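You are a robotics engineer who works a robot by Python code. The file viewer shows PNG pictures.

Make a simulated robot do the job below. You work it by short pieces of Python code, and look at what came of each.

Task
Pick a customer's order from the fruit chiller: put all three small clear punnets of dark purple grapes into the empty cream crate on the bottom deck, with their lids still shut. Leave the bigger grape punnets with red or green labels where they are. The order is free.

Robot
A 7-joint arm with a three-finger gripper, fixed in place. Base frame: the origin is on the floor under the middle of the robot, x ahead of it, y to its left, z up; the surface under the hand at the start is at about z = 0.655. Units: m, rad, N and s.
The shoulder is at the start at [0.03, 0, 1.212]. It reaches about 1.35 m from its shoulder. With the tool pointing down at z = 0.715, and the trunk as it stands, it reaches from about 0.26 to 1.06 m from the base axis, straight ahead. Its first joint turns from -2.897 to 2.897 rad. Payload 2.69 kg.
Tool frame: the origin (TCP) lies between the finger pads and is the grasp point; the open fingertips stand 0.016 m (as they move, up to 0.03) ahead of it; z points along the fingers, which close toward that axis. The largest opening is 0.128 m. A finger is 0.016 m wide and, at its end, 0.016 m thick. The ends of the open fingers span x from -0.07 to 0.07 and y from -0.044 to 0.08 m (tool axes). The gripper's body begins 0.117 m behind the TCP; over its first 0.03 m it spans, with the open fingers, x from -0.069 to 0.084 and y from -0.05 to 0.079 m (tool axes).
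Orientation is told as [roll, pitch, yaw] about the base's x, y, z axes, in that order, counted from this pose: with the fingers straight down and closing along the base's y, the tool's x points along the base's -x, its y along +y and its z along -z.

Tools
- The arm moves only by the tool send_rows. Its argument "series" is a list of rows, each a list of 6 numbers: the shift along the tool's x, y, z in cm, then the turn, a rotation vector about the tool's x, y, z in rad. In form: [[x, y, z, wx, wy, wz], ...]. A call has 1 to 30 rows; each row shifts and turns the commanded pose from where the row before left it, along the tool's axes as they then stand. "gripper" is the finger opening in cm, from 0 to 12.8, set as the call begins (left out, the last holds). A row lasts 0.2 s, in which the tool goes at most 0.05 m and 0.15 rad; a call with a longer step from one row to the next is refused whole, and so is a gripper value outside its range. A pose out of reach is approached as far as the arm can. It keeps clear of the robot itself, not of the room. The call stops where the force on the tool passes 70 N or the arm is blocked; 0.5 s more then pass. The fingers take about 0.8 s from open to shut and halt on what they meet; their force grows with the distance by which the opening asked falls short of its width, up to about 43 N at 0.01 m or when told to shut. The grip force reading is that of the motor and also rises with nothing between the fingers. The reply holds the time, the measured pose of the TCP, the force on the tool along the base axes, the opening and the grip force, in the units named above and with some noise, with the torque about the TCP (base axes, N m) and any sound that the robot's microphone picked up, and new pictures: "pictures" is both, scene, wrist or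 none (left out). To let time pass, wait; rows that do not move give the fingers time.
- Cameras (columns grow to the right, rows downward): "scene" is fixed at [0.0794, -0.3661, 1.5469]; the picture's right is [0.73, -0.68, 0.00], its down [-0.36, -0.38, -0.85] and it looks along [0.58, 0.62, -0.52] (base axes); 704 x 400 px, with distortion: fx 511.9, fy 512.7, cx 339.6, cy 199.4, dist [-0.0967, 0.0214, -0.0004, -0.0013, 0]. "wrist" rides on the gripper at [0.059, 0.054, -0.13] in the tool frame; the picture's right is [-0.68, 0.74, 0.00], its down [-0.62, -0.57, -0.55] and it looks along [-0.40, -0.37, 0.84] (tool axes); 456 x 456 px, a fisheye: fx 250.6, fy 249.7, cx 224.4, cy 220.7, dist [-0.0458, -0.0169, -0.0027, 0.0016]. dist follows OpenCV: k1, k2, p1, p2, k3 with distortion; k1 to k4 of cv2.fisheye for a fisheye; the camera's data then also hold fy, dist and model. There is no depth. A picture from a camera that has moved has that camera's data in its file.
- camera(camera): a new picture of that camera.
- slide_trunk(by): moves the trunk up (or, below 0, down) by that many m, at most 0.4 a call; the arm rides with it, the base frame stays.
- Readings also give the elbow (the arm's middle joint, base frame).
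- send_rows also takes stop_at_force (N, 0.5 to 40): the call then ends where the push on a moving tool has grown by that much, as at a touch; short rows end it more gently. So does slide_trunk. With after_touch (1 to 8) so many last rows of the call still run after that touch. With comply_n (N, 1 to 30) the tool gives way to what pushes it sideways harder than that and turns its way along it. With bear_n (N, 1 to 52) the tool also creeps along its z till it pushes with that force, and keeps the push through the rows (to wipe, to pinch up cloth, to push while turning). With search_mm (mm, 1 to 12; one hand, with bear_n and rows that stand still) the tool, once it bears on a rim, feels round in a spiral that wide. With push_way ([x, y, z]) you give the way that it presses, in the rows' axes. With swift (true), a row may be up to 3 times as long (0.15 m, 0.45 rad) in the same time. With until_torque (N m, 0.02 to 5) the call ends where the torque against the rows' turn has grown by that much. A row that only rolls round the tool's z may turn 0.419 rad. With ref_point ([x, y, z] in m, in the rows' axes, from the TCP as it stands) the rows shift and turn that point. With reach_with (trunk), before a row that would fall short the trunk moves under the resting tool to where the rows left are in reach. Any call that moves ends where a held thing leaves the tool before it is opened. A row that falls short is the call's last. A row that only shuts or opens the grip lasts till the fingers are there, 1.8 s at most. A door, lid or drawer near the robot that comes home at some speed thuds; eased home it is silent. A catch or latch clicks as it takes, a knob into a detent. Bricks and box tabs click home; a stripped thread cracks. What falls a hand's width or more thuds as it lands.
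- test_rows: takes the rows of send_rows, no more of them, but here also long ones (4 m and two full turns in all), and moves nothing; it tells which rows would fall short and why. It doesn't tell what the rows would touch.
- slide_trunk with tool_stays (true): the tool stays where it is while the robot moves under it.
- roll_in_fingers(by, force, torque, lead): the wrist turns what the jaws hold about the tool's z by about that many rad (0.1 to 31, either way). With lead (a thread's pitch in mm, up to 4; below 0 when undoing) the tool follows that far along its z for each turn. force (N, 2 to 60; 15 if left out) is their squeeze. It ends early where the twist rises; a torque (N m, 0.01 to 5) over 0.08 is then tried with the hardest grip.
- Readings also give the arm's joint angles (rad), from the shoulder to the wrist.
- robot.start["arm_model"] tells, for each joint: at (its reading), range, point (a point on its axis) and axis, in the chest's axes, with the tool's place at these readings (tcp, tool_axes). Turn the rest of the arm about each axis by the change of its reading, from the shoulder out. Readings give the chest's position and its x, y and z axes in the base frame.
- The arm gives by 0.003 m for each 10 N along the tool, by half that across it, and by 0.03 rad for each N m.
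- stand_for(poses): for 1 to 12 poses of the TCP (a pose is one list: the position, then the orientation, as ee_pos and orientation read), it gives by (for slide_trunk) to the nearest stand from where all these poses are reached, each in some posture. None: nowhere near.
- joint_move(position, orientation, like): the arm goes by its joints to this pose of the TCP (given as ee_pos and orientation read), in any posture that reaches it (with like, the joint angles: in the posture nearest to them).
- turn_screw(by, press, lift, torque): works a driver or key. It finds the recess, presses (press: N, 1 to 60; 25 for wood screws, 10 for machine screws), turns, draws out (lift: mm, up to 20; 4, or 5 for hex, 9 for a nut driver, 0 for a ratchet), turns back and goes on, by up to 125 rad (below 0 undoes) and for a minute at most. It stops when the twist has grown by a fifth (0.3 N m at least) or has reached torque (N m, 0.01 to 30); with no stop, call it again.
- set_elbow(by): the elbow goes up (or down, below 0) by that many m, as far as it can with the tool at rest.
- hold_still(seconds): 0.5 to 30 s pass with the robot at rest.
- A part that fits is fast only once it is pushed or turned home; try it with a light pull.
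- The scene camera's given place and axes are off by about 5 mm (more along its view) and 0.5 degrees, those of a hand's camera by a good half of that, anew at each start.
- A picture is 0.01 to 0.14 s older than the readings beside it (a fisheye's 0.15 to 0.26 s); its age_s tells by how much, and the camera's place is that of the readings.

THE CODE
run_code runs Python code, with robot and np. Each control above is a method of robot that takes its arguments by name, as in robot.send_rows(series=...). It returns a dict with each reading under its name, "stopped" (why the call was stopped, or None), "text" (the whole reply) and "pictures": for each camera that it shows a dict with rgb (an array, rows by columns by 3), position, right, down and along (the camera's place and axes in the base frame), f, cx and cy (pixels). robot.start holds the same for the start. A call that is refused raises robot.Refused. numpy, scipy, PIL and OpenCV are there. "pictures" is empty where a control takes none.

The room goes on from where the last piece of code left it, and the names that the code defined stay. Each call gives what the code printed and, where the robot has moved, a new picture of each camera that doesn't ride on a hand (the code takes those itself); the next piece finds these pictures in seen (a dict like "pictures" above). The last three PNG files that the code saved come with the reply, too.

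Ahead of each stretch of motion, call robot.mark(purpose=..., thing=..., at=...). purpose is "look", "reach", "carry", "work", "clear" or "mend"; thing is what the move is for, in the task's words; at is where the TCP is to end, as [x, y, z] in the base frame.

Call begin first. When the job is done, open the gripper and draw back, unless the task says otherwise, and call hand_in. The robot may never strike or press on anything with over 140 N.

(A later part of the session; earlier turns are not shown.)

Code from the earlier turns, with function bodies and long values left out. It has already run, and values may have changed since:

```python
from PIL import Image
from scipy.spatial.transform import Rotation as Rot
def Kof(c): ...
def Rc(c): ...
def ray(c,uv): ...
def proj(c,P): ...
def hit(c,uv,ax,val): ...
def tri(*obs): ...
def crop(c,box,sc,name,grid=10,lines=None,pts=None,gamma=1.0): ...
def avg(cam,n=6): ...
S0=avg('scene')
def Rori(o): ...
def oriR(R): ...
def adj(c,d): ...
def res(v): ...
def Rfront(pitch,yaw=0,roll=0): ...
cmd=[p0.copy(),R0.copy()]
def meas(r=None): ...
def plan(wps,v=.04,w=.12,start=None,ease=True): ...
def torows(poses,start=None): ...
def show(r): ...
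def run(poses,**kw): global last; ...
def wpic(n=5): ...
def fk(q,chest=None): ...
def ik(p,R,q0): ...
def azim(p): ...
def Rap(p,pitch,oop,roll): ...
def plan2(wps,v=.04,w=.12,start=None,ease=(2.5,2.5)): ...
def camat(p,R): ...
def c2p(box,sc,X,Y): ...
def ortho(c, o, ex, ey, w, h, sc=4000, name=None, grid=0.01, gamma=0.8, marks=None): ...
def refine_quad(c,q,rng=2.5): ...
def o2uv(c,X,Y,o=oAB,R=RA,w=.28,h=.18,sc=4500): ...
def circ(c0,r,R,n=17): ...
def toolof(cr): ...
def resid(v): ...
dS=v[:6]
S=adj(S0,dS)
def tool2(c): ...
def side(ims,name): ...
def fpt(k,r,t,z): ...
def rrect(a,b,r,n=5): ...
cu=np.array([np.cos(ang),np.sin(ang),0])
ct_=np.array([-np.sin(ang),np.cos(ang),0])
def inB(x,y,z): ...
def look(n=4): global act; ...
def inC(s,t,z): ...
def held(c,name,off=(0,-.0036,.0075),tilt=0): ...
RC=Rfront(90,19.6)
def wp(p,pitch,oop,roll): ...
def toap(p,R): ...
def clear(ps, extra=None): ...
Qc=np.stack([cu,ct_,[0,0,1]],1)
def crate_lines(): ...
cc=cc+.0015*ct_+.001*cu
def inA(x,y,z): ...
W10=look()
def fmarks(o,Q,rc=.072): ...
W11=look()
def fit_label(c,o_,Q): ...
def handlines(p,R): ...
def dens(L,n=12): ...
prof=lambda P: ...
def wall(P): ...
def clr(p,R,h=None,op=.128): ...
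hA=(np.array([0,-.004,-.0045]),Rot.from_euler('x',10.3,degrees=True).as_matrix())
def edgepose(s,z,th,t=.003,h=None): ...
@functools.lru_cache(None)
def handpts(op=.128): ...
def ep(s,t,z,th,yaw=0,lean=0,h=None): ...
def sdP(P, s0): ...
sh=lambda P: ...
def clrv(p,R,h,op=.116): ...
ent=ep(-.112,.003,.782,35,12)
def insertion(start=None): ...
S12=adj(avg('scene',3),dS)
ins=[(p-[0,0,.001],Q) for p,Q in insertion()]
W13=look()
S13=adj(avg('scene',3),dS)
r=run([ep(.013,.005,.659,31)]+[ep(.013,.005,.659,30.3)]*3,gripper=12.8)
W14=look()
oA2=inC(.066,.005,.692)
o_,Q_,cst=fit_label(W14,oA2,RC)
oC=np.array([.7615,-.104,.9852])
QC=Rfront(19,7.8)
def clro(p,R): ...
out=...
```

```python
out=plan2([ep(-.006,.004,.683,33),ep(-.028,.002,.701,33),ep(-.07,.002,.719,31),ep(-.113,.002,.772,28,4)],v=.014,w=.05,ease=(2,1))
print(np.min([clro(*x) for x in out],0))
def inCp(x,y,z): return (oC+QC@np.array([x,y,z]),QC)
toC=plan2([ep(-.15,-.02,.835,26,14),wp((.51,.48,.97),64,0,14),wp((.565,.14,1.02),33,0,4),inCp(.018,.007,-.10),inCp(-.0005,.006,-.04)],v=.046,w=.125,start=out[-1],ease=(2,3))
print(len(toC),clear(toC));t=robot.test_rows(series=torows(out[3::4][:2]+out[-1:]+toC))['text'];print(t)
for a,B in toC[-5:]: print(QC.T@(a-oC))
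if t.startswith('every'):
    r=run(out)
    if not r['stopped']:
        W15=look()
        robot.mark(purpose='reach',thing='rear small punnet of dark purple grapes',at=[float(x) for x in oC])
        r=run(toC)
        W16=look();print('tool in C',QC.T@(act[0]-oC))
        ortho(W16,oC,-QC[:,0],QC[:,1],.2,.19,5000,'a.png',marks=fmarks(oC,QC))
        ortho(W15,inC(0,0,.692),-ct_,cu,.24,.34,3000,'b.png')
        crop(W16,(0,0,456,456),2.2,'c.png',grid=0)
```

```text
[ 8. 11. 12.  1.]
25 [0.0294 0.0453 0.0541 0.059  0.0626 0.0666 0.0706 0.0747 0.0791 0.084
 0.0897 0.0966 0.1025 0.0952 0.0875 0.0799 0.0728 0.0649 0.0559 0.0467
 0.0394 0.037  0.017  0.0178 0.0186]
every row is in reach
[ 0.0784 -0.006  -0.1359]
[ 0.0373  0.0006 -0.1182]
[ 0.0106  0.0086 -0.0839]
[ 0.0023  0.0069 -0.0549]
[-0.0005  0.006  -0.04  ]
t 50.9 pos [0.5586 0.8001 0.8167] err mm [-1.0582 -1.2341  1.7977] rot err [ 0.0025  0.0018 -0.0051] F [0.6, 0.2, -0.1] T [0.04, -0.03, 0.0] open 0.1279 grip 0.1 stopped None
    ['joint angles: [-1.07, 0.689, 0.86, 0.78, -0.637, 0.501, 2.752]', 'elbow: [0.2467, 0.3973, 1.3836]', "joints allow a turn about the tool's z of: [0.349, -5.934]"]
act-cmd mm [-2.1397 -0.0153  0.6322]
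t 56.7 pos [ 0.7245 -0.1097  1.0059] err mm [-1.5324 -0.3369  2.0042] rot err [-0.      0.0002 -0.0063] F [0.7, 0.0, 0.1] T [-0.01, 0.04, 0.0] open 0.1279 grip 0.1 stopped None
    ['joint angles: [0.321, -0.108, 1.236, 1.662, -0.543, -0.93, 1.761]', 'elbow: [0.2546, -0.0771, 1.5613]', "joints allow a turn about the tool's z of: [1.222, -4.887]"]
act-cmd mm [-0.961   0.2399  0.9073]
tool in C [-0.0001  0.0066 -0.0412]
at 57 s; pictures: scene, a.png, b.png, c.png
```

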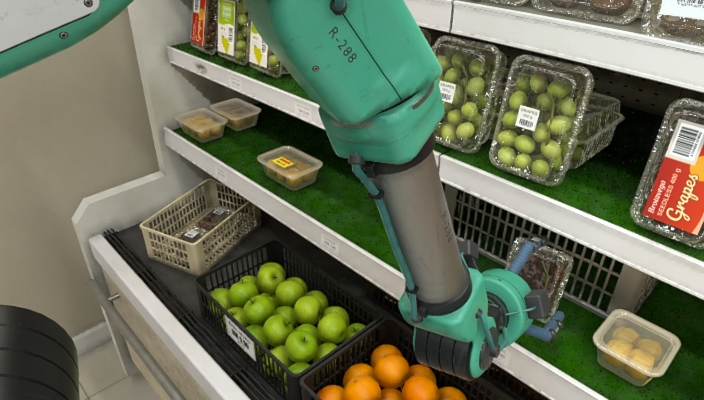

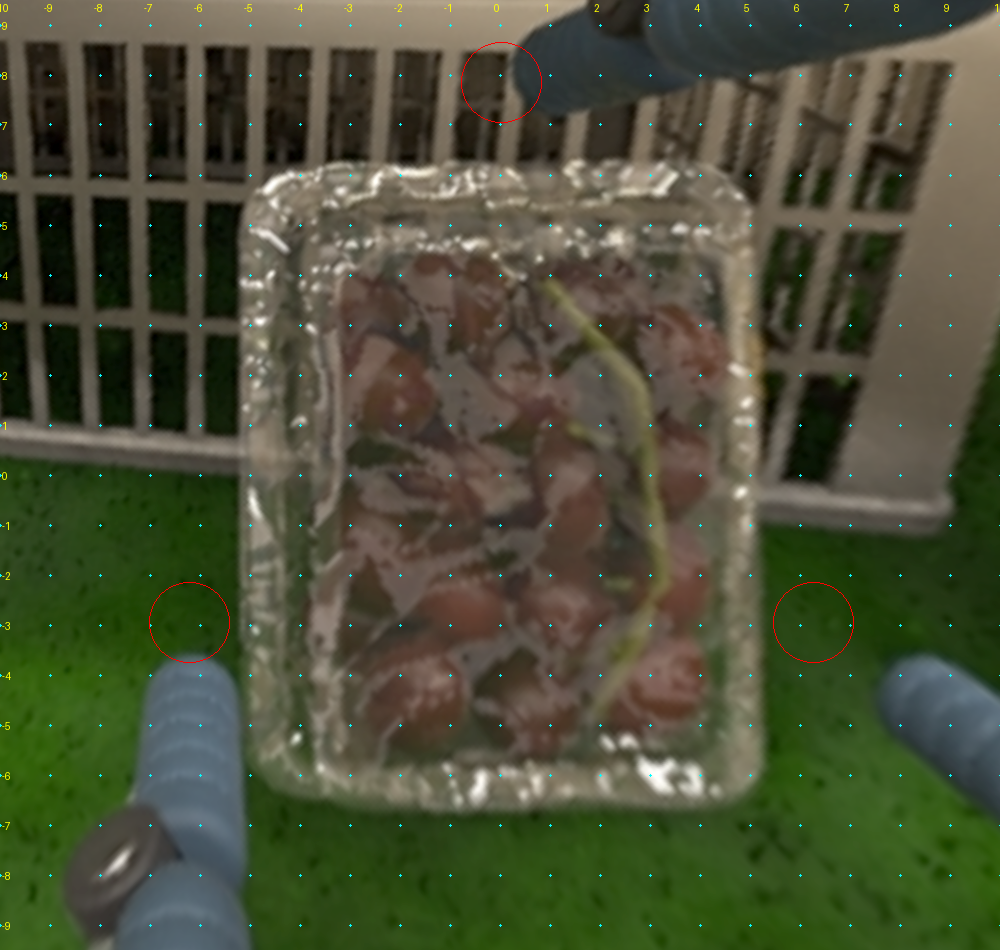

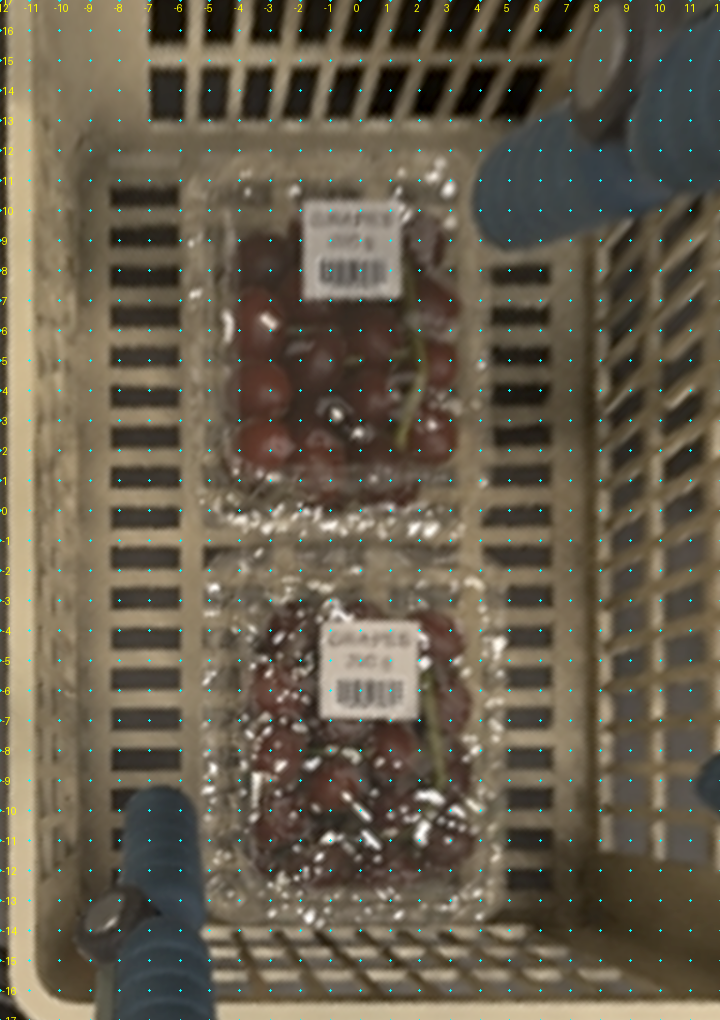

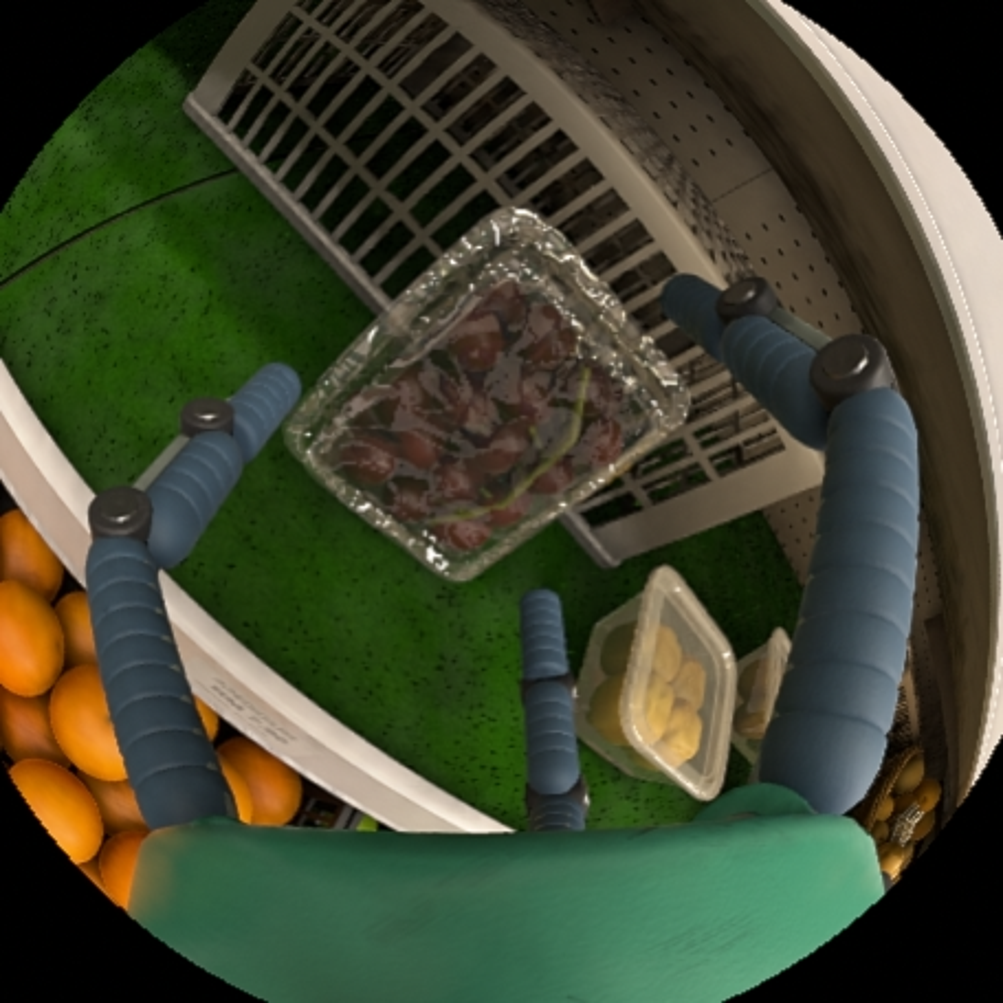

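```python
r=run(plan2([inCp(-.0006,.005,-.02),inCp(-.0006,.004,-.008),inCp(-.0006,.0015,0)],v=.005,ease=(1,1.5)),stop_at_force=4)
if not r['stopped']:
    r=run([tuple(cmd)]*3,gripper=11.5)
W17=look();print('tool in C',QC.T@(act[0]-oC))
ortho(W17,oC,-QC[:,0],QC[:,1],.2,.19,5000,'a.png',marks=fmarks(oC,QC,r['opening']/2+.008))
hC=(act[1].T@(oC-QC[:,1]*.002-act[0])*[0,1,1],np.eye(3));print(hC)
g=cmd[0].copy()
hov=inC(-.089,0,.822)
carry=plan2([(g+[-.014,-.002,.022],QC),(g+[-.09,-.005,.034],Rfront(19,6)),(g+[-.165,.025,.042],Rfront(22,3)),wp((.545,.15,1.025),37,0,5),wp((.515,.46,.985),66,0,19),(inC(-.106,-.02,.87),Rfront(88,19.6)),(hov,RC)],v=.042,w=.11,ease=(5,2.5))
print(len(carry),clear(carry),robot.test_rows(series=torows(carry))['text'])
for a,B in carry[:8]+carry[-4:]: print(a,clrv(a,B,hC).round())
```

```text
t 59.1 pos [ 0.7609 -0.1036  0.9869] err mm [-1.1653  0.9282  0.2817] rot err [-0.      0.0002 -0.0063] F [0.3, 0.3, -0.6] T [0.0, 0.01, 0.02] open 0.1279 grip 0.2 stopped None
    ['joint angles: [0.288, -0.023, 1.234, 1.573, -0.506, -0.918, 1.752]', 'elbow: [0.284, -0.0761, 1.5393]', "joints allow a turn about the tool's z of: [1.222, -4.887]"]
t 60.3 pos [ 0.7604 -0.1036  0.9896] err mm [-1.6653  0.9282  2.9817] rot err [-0.0054 -0.0046 -0.0063] F [-0.5, -0.5, 4.6] T [-0.25, -0.09, 0.03] open 0.1188 grip 15.4 stopped None
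    ['mean force: [0.05, 0.37, 3.01]', 'joint angles: [0.288, -0.026, 1.234, 1.573, -0.503, -0.922, 1.742]', 'elbow: [0.284, -0.0761, 1.5393]', "joints allow a turn about the tool's z of: [1.222, -4.887]"]
act-cmd mm [-0.7351  0.1638  1.7571]
tool in C [-0.0003  0.0029 -0.0012]
(array([ 0.    , -0.0049,  0.0012]), array([[1., 0., 0.],
       [0., 1., 0.],
       [0., 0., 1.]]))
30 [0.0089 0.0118 0.0096 0.0156 0.0355 0.0478 0.0662 0.0768 0.0836 0.0884
 0.0922 0.0954 0.0989 0.1026 0.1064 0.1102 0.1042 0.0958 0.0872 0.0786
 0.0699 0.0617 0.0545 0.0496 0.0463 0.037  0.0326 0.028  0.0221 0.0186] every row is in reach
[ 0.7588 -0.1052  0.9942] [ 12. 756. 831.  -9. 777. 846. 287. 266.]
[ 0.7496 -0.1064  1.0077] [ 26. 758. 835.   4. 778. 849. 301. 279.]
[ 0.726  -0.1079  1.0145] [ 33. 754. 833.  11. 774. 846. 308. 286.]
[ 0.6933 -0.1092  1.0184] [ 37. 745. 829.  15. 765. 842. 312. 290.]
[ 0.6524 -0.1071  1.0231] [ 41. 731. 821.  20. 751. 834. 316. 295.]
[ 0.6142 -0.0926  1.0274] [ 51. 706. 805.  32. 726. 817. 321. 299.]
[ 0.5869 -0.0628  1.0286] [ 69. 672. 776.  57. 691. 787. 321. 300.]
[ 0.5732 -0.0239  1.0282] [ 79. 636. 741.  71. 651. 750. 320. 299.]
[0.5263 0.7362 0.8925] [ 40. 100. 157.  49.  92. 149. 204. 195.]
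[0.5303 0.7673 0.8659] [ 35.  75. 129.  47.  67. 122. 179. 171.]
[0.5359 0.7823 0.8371] [ 30.  49. 101.  57.  39.  93. 151. 143.]
[0.539  0.7883 0.822 ] [ 26.  38.  86.  62.  25.  79. 136. 129.]
at 60 s; pictures: scene, a.png
```

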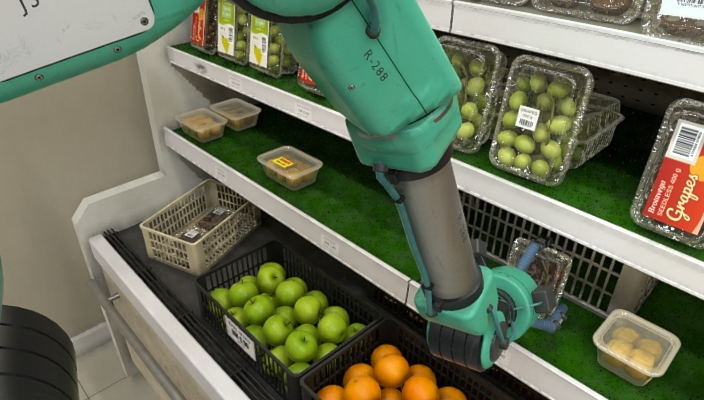

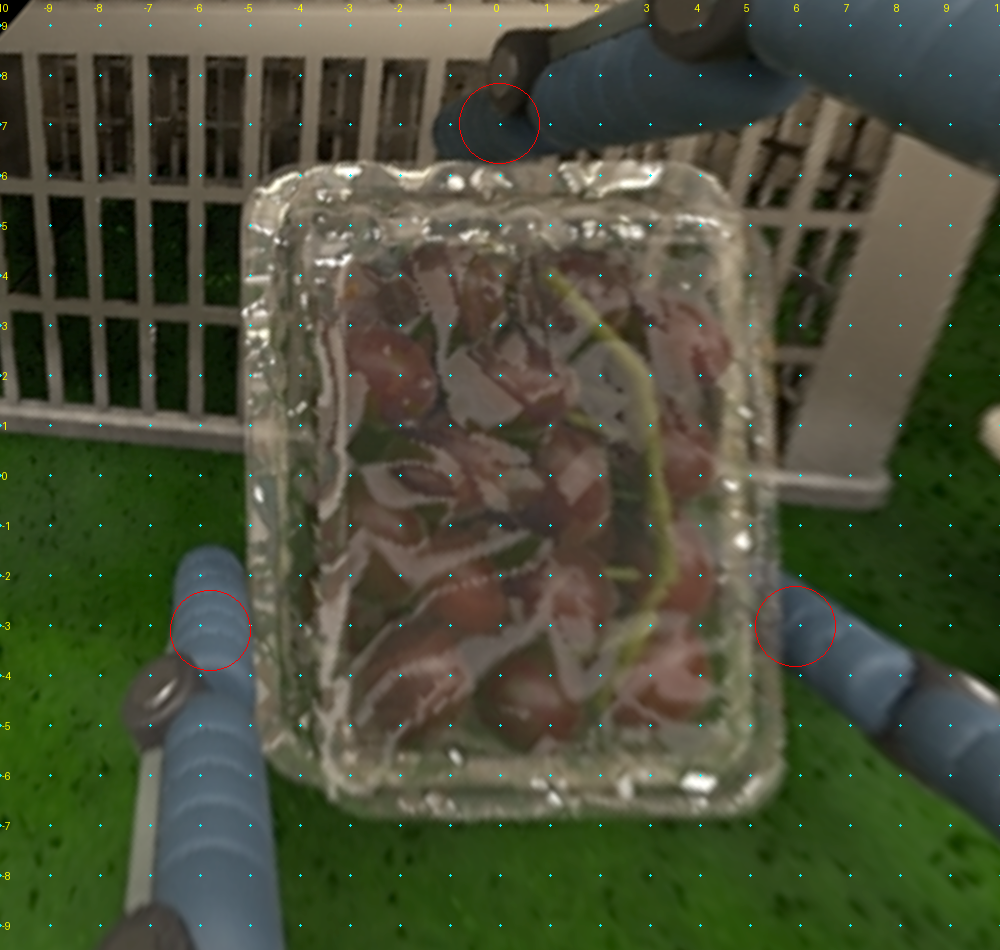

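```python
carry=plan2([(g+[-.014,-.002,.019],QC),(g+[-.09,-.005,.031],Rfront(19,6)),(g+[-.165,.025,.040],Rfront(22,3)),wp((.545,.15,1.025),37,0,5),wp((.515,.46,.985),66,0,19),(inC(-.106,-.02,.87),Rfront(88,19.6)),(hov,RC)],v=.0425,w=.11,ease=(5,2.5))
print(len(carry),clear(carry).min())
robot.mark(purpose='carry',thing='rear small punnet of dark purple grapes',at=[float(x) for x in inC(-.066,0,.743)])
r=run(carry,gripper=11.2)
W18=look();S18=adj(avg('scene',3),dS)
held(W18,'a.png',hC[0]);crop(W18,(0,0,456,456),2.5,'b.png',grid=0,lines=crate_lines()[:2],gamma=.8)
```

```text
30 0.008622952417815974
t 66.8 pos [0.5391 0.7878 0.8236] err mm [ 0.1061 -0.4566  1.6   ] rot err [-0.0013  0.0038 -0.0043] F [0.2, -0.1, -2.7] T [-0.02, 0.02, -0.01] open 0.1164 grip 16.0 stopped None
    ['joint angles: [-0.997, 0.956, 0.436, 0.819, 0.003, 0.932, 2.227]', 'elbow: [0.3053, 0.4239, 1.3737]', "joints allow a turn about the tool's z of: [0.698, -5.236]"]
act-cmd mm [-0.5162  0.1167  0.6196]
at 67 s; pictures: scene, a.png, b.png
```

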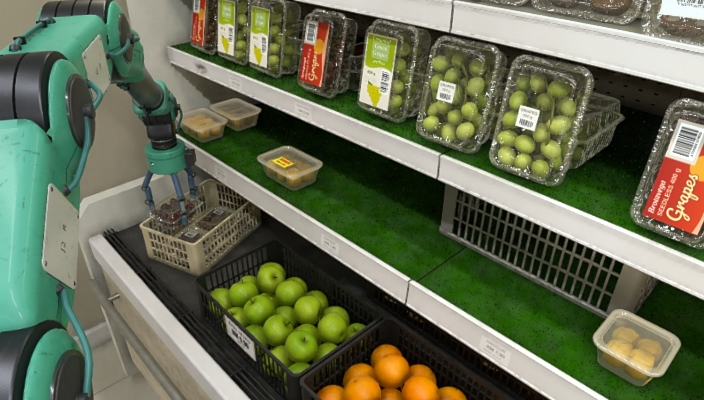

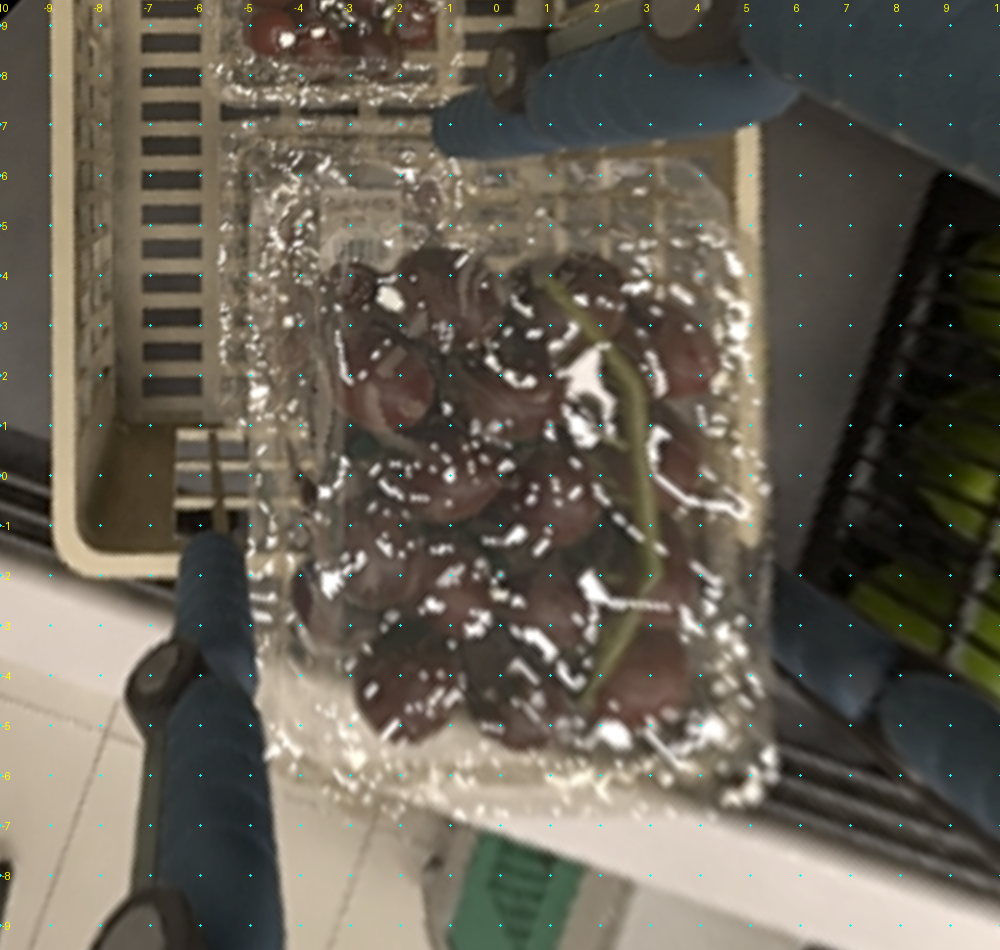

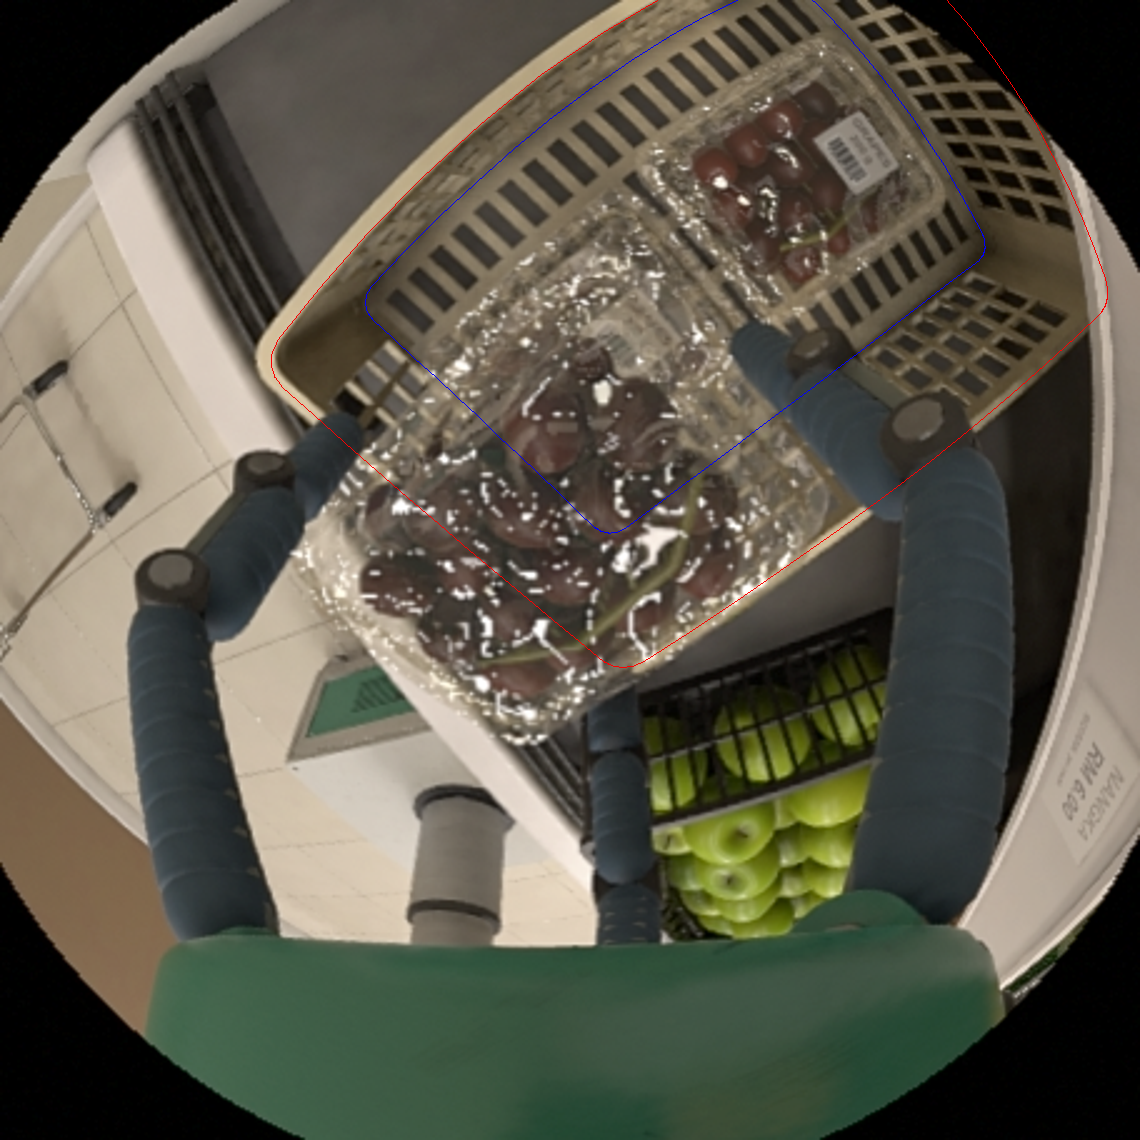

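```python
ps=plan2([(inC(-.068,0,.782),RC),(inC(-.066,0,.752),RC)],v=.02,ease=(2,2))
for a,B in ps: print(a,clrv(a,B,hC).round())
r=run(ps)
if not r['stopped']:
    r=run([(inC(-.066,0,z),RC) for z in np.arange(.749,.730,-.003)],stop_at_force=2.5)
W19=look();print(act[0])
held(W19,'a.png',hC[0]);crop(adj(avg('scene',3),dS),(120,130,280,290),6,'c.png',grid=0)
```

```text
[0.5446 0.7903 0.8146] [ 22.  35.  79.  64.  18.  71. 129. 121.]
[0.5541 0.7936 0.7985] [ 22.  33.  64.  72.  12.  55. 113. 105.]
[0.559  0.7953 0.7804] [28. 29. 46. 86. 13. 37. 94. 87.]
[0.5605 0.7959 0.7615] [ 33.  23.  28. 104.   9.  18.  76.  68.]
[0.5607 0.7959 0.752 ] [ 33.  21.  19. 113.   9.   9.  66.  59.]
t 68.2 pos [0.5599 0.7966 0.7553] err mm [-0.7747  0.6658  3.3   ] rot err [ 0.0007 -0.0019 -0.0033] F [-0.6, 0.3, -1.7] T [0.01, -0.04, 0.02] open 0.1164 grip 15.8 stopped None
    ['joint angles: [-0.984, 1.1, 0.403, 0.719, 0.002, 0.916, 2.215]', 'elbow: [0.3198, 0.4352, 1.3076]', "joints allow a turn about the tool's z of: [0.698, -5.061]"]
t 69.5 pos [0.5611 0.7968 0.7475] err mm [0. 0. 0.] rot err [0. 0. 0.] F [0.2, 0.1, -1.3] T [-0.01, -0.06, 0.01] open 0.1164 grip 15.9 stopped stopped in row 4: the force on the tool changed by as much as was asked; the commanded pose now lies on the row's line, as far along as the tool got
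    ['joint angles: [-0.983, 1.112, 0.401, 0.712, 0.0, 0.915, 2.215]', 'elbow: [0.3261, 0.4353, 1.305]', "joints allow a turn about the tool's z of: [0.698, -5.061]", "stopped in row 4: the force on the tool changed by as much as was asked; the commanded pose now lies on the row's line, as far along as the tool got"]
act-cmd mm [-0.5266 -0.2341 -0.918 ]
[0.5606 0.7966 0.7466]
at 70 s; pictures: scene, a.png, c.png
```

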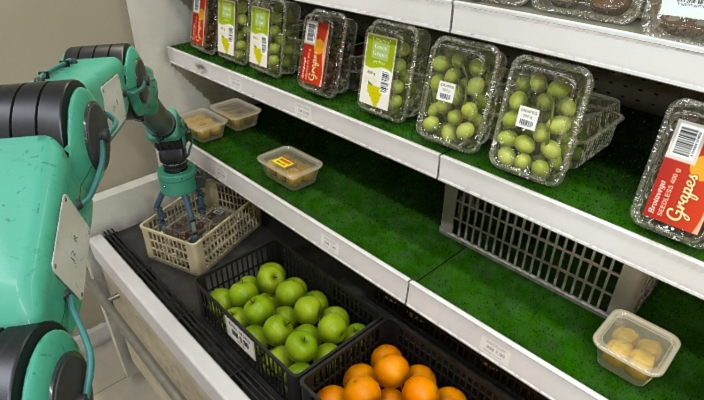

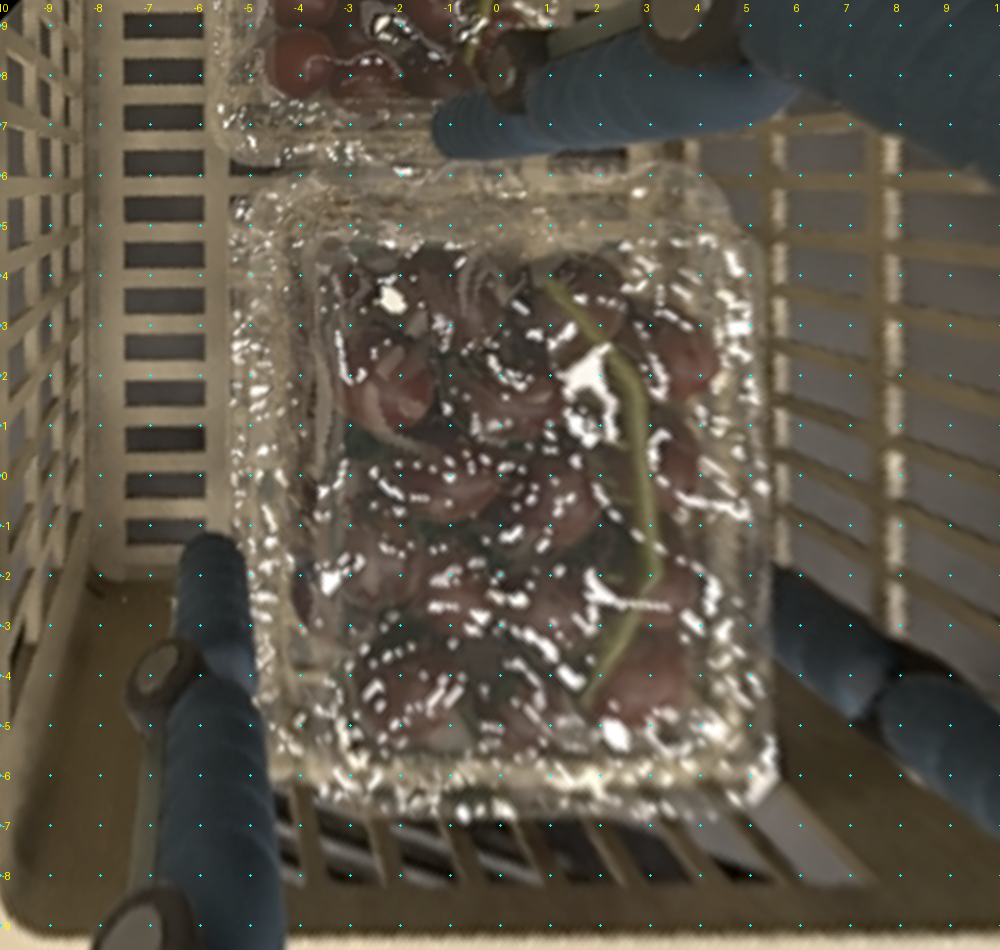

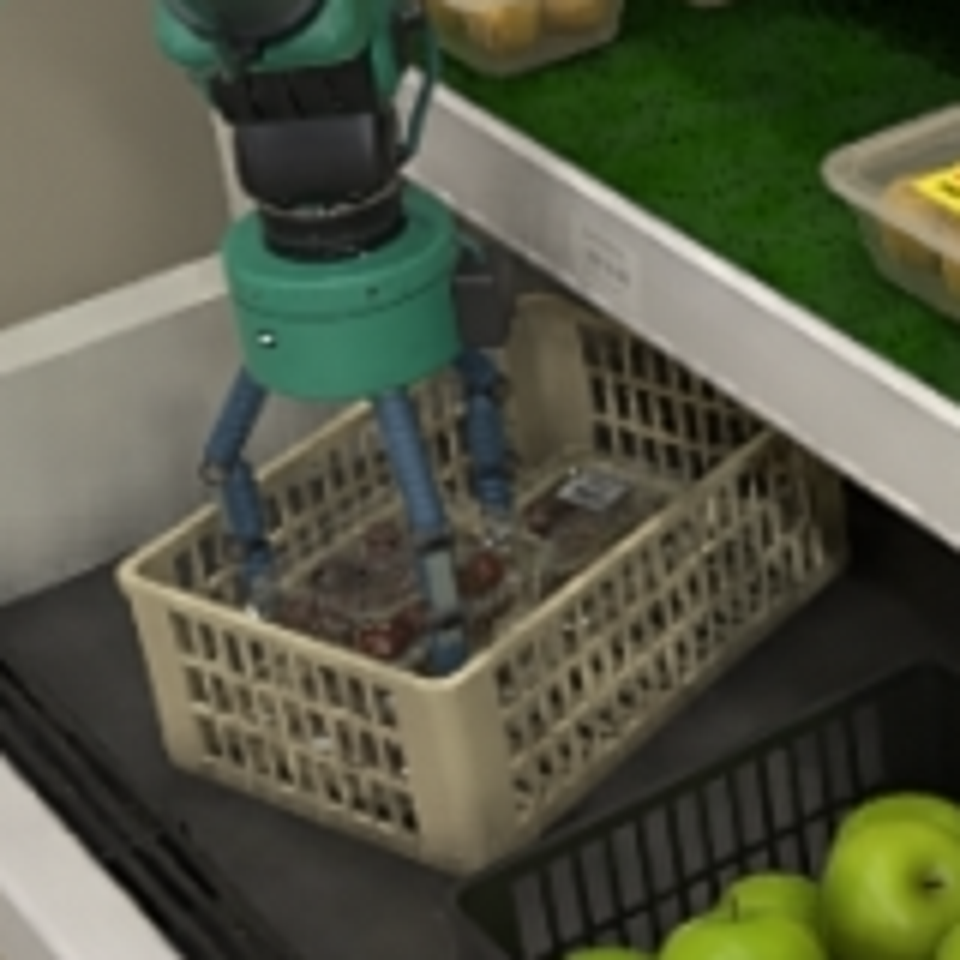

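```python
cmd[:]=[inC(-.066,0,.7455),RC]
end=inC(-.19,-.01,.92)
robot.mark(purpose='clear',thing='third punnet, in the cream crate',at=[float(x) for x in end])
up=plan2([(inC(-.067,0,.781),RC),(inC(-.088,0,.802),Rfront(88,19.6))],v=.014,ease=(2,1))
ps=[(inC(-.066,0,.7445),RC)]*3+up+plan2([(end,Rfront(82,19.6))],v=.035,start=up[-1],ease=(1.8,2.5))
for a,B in ps: print(a,clro(a,B)[:2])
t=robot.test_rows(series=torows(ps))['text'];print(t)
assert t.startswith('every') and min(clro(*x)[0] for x in ps)>=10
r=run(ps,gripper=12.8)
W20=look();S20=adj(avg('scene',5),dS)
crop(W20,(150,30,400,280),5,'a.png',grid=0,gamma=.8)
side([crop(c,(120,160,280,290),5,'t%d.png'%i,grid=0,gamma=.8) or Image.open('t%d.png'%i).copy() for i,c in enumerate((S,S20))],'b.png')
crop(W20,(150,30,400,280),5,'a.png',grid=0,gamma=.8)
Image.fromarray(np.clip(np.abs(S20['rgb'].astype(int)-S0['rgb'])*3,0,255).astype(np.uint8)).resize((1408,800)).save('c.png')
```

```text
[0.5607 0.7959 0.7445] [33. 16.]
[0.5607 0.7959 0.7445] [33. 16.]
[0.5607 0.7959 0.7445] [33. 16.]
[0.5607 0.7959 0.7515] [33. 17.]
[0.5605 0.7959 0.7636] [32. 22.]
[0.56   0.7957 0.7756] [25. 24.]
[0.5576 0.7948 0.7872] [19. 26.]
[0.5495 0.792  0.7956] [19. 27.]
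[0.5399 0.7886 0.802 ] [24. 23.]
[0.5291 0.7835 0.8158] [33. 30.]
[0.5096 0.7744 0.8406] [52. 54.]
[0.4901 0.7652 0.8654] [72. 81.]
[0.4705 0.7561 0.8902] [ 92. 111.]
[0.4549 0.7488 0.9101] [108. 136.]
[0.4471 0.7451 0.92  ] [117. 148.]
every row is in reach
t 73.4 pos [0.447  0.7466 0.9204] err mm [-0.1252  1.4843  0.4   ] rot err [ 0.0022  0.0057 -0.0033] F [-0.2, -0.9, 0.3] T [0.02, -0.03, 0.01] open 0.1281 grip 0.2 stopped None
    ['joint angles: [-1.093, 0.574, 0.585, 1.154, -0.138, 0.733, 2.423]', 'elbow: [0.2254, 0.372, 1.5096]', "joints allow a turn about the tool's z of: [0.524, -5.411]"]
act-cmd mm [-1.26    1.7514  0.421 ]
at 73 s; pictures: scene, b.png, a.png, c.png
```

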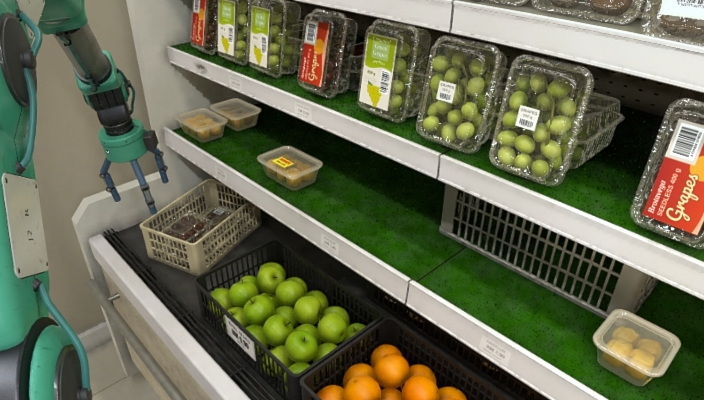

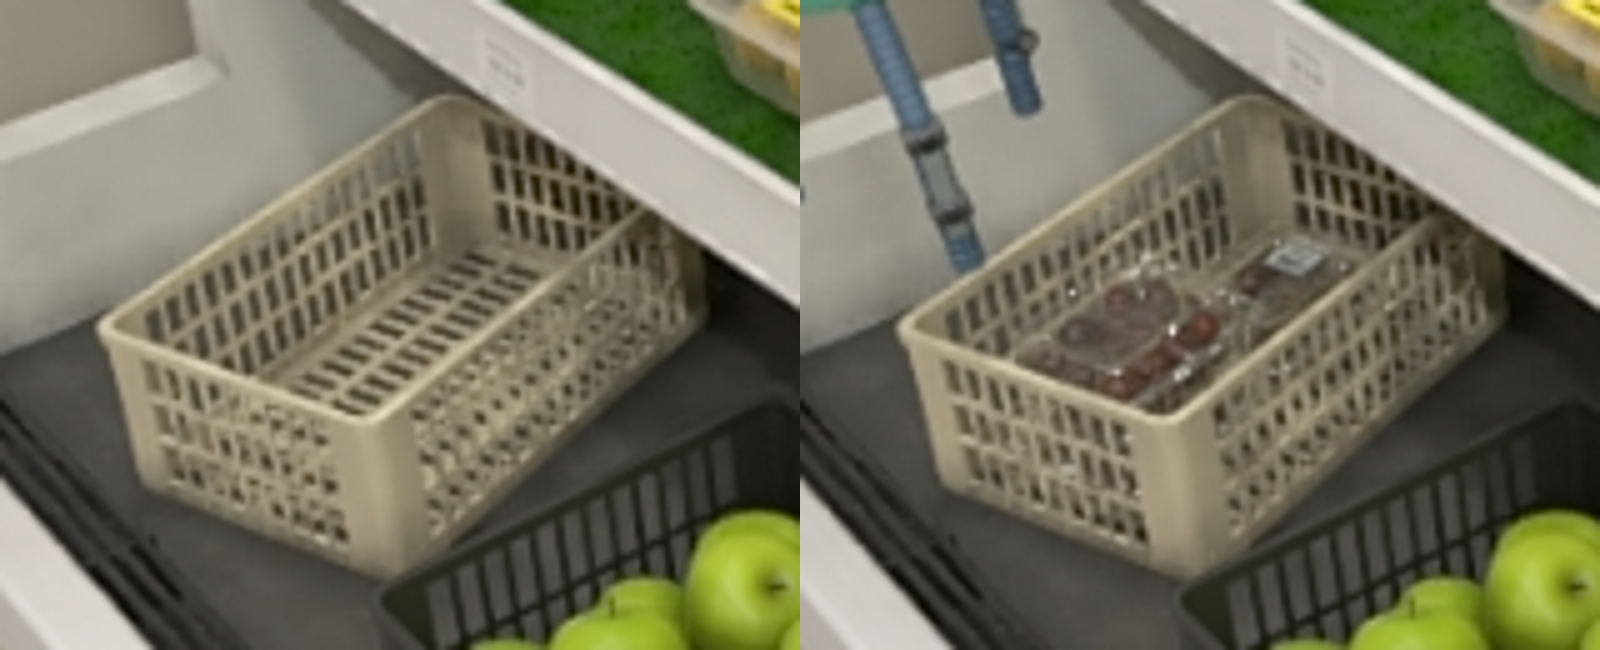

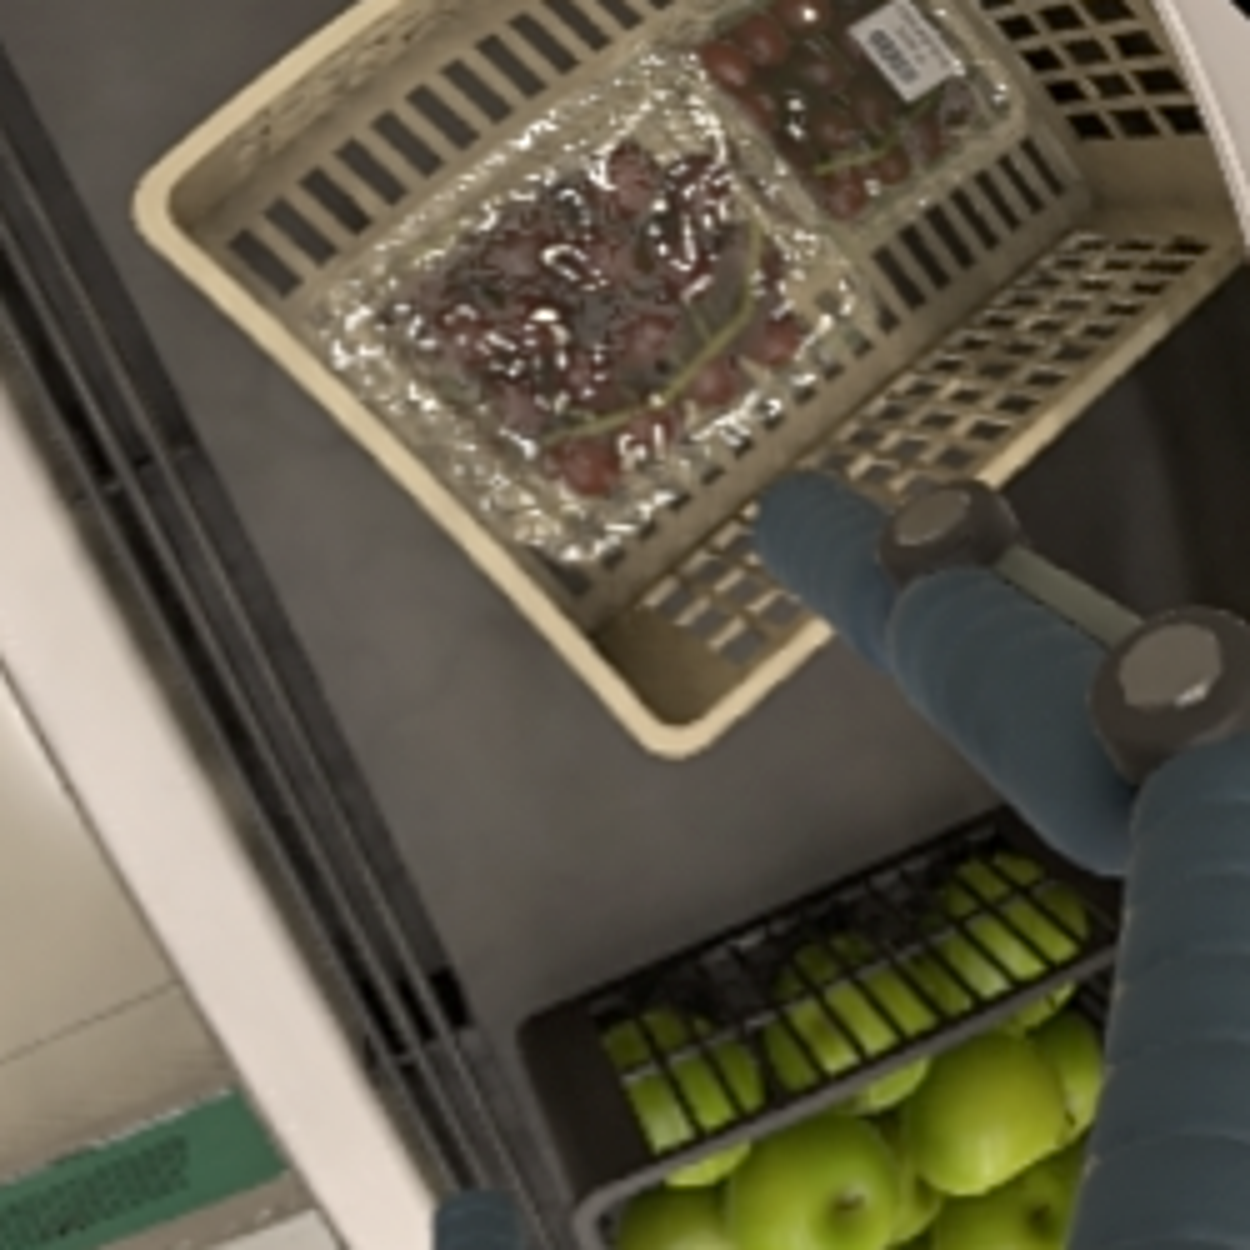

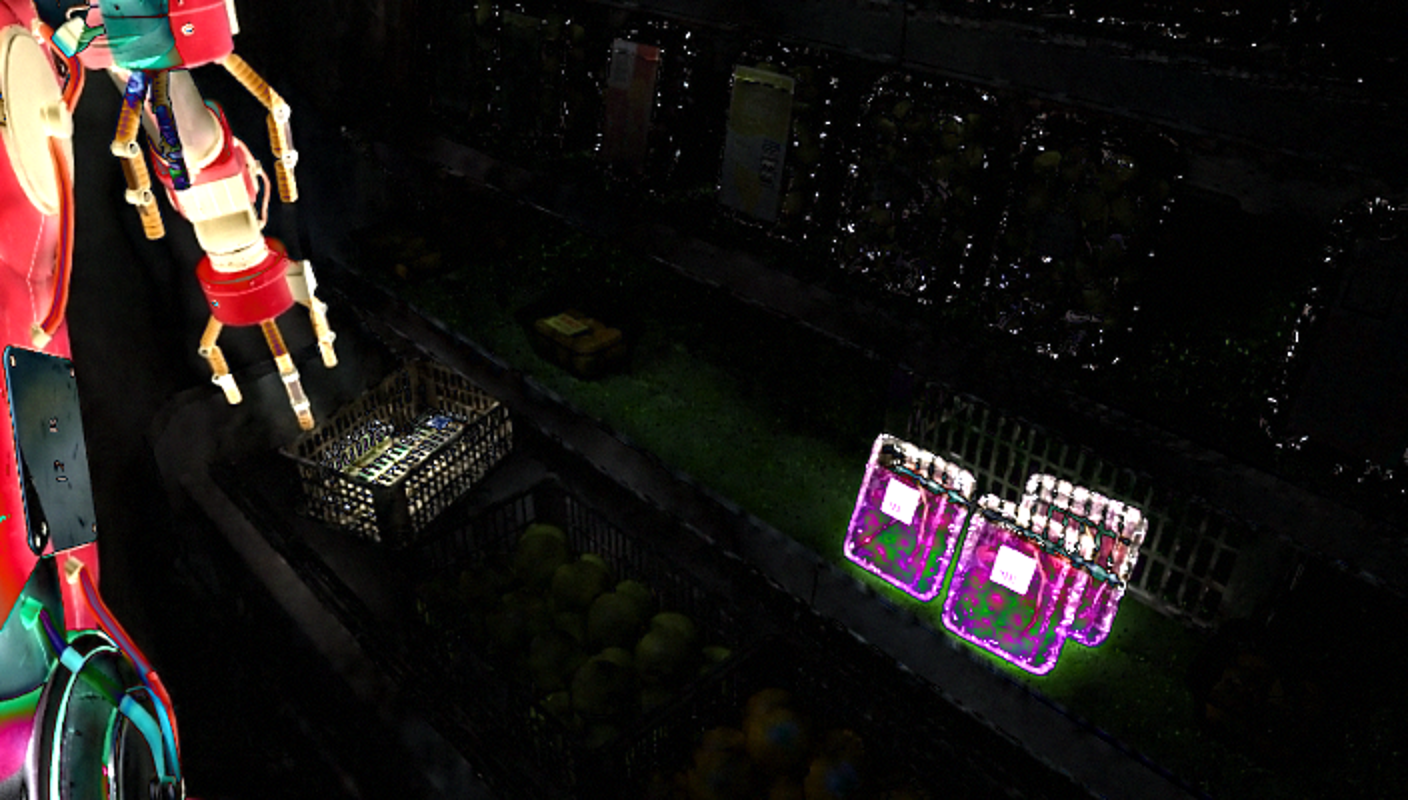

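Request:
hand_in()

```text
Handed in.
```

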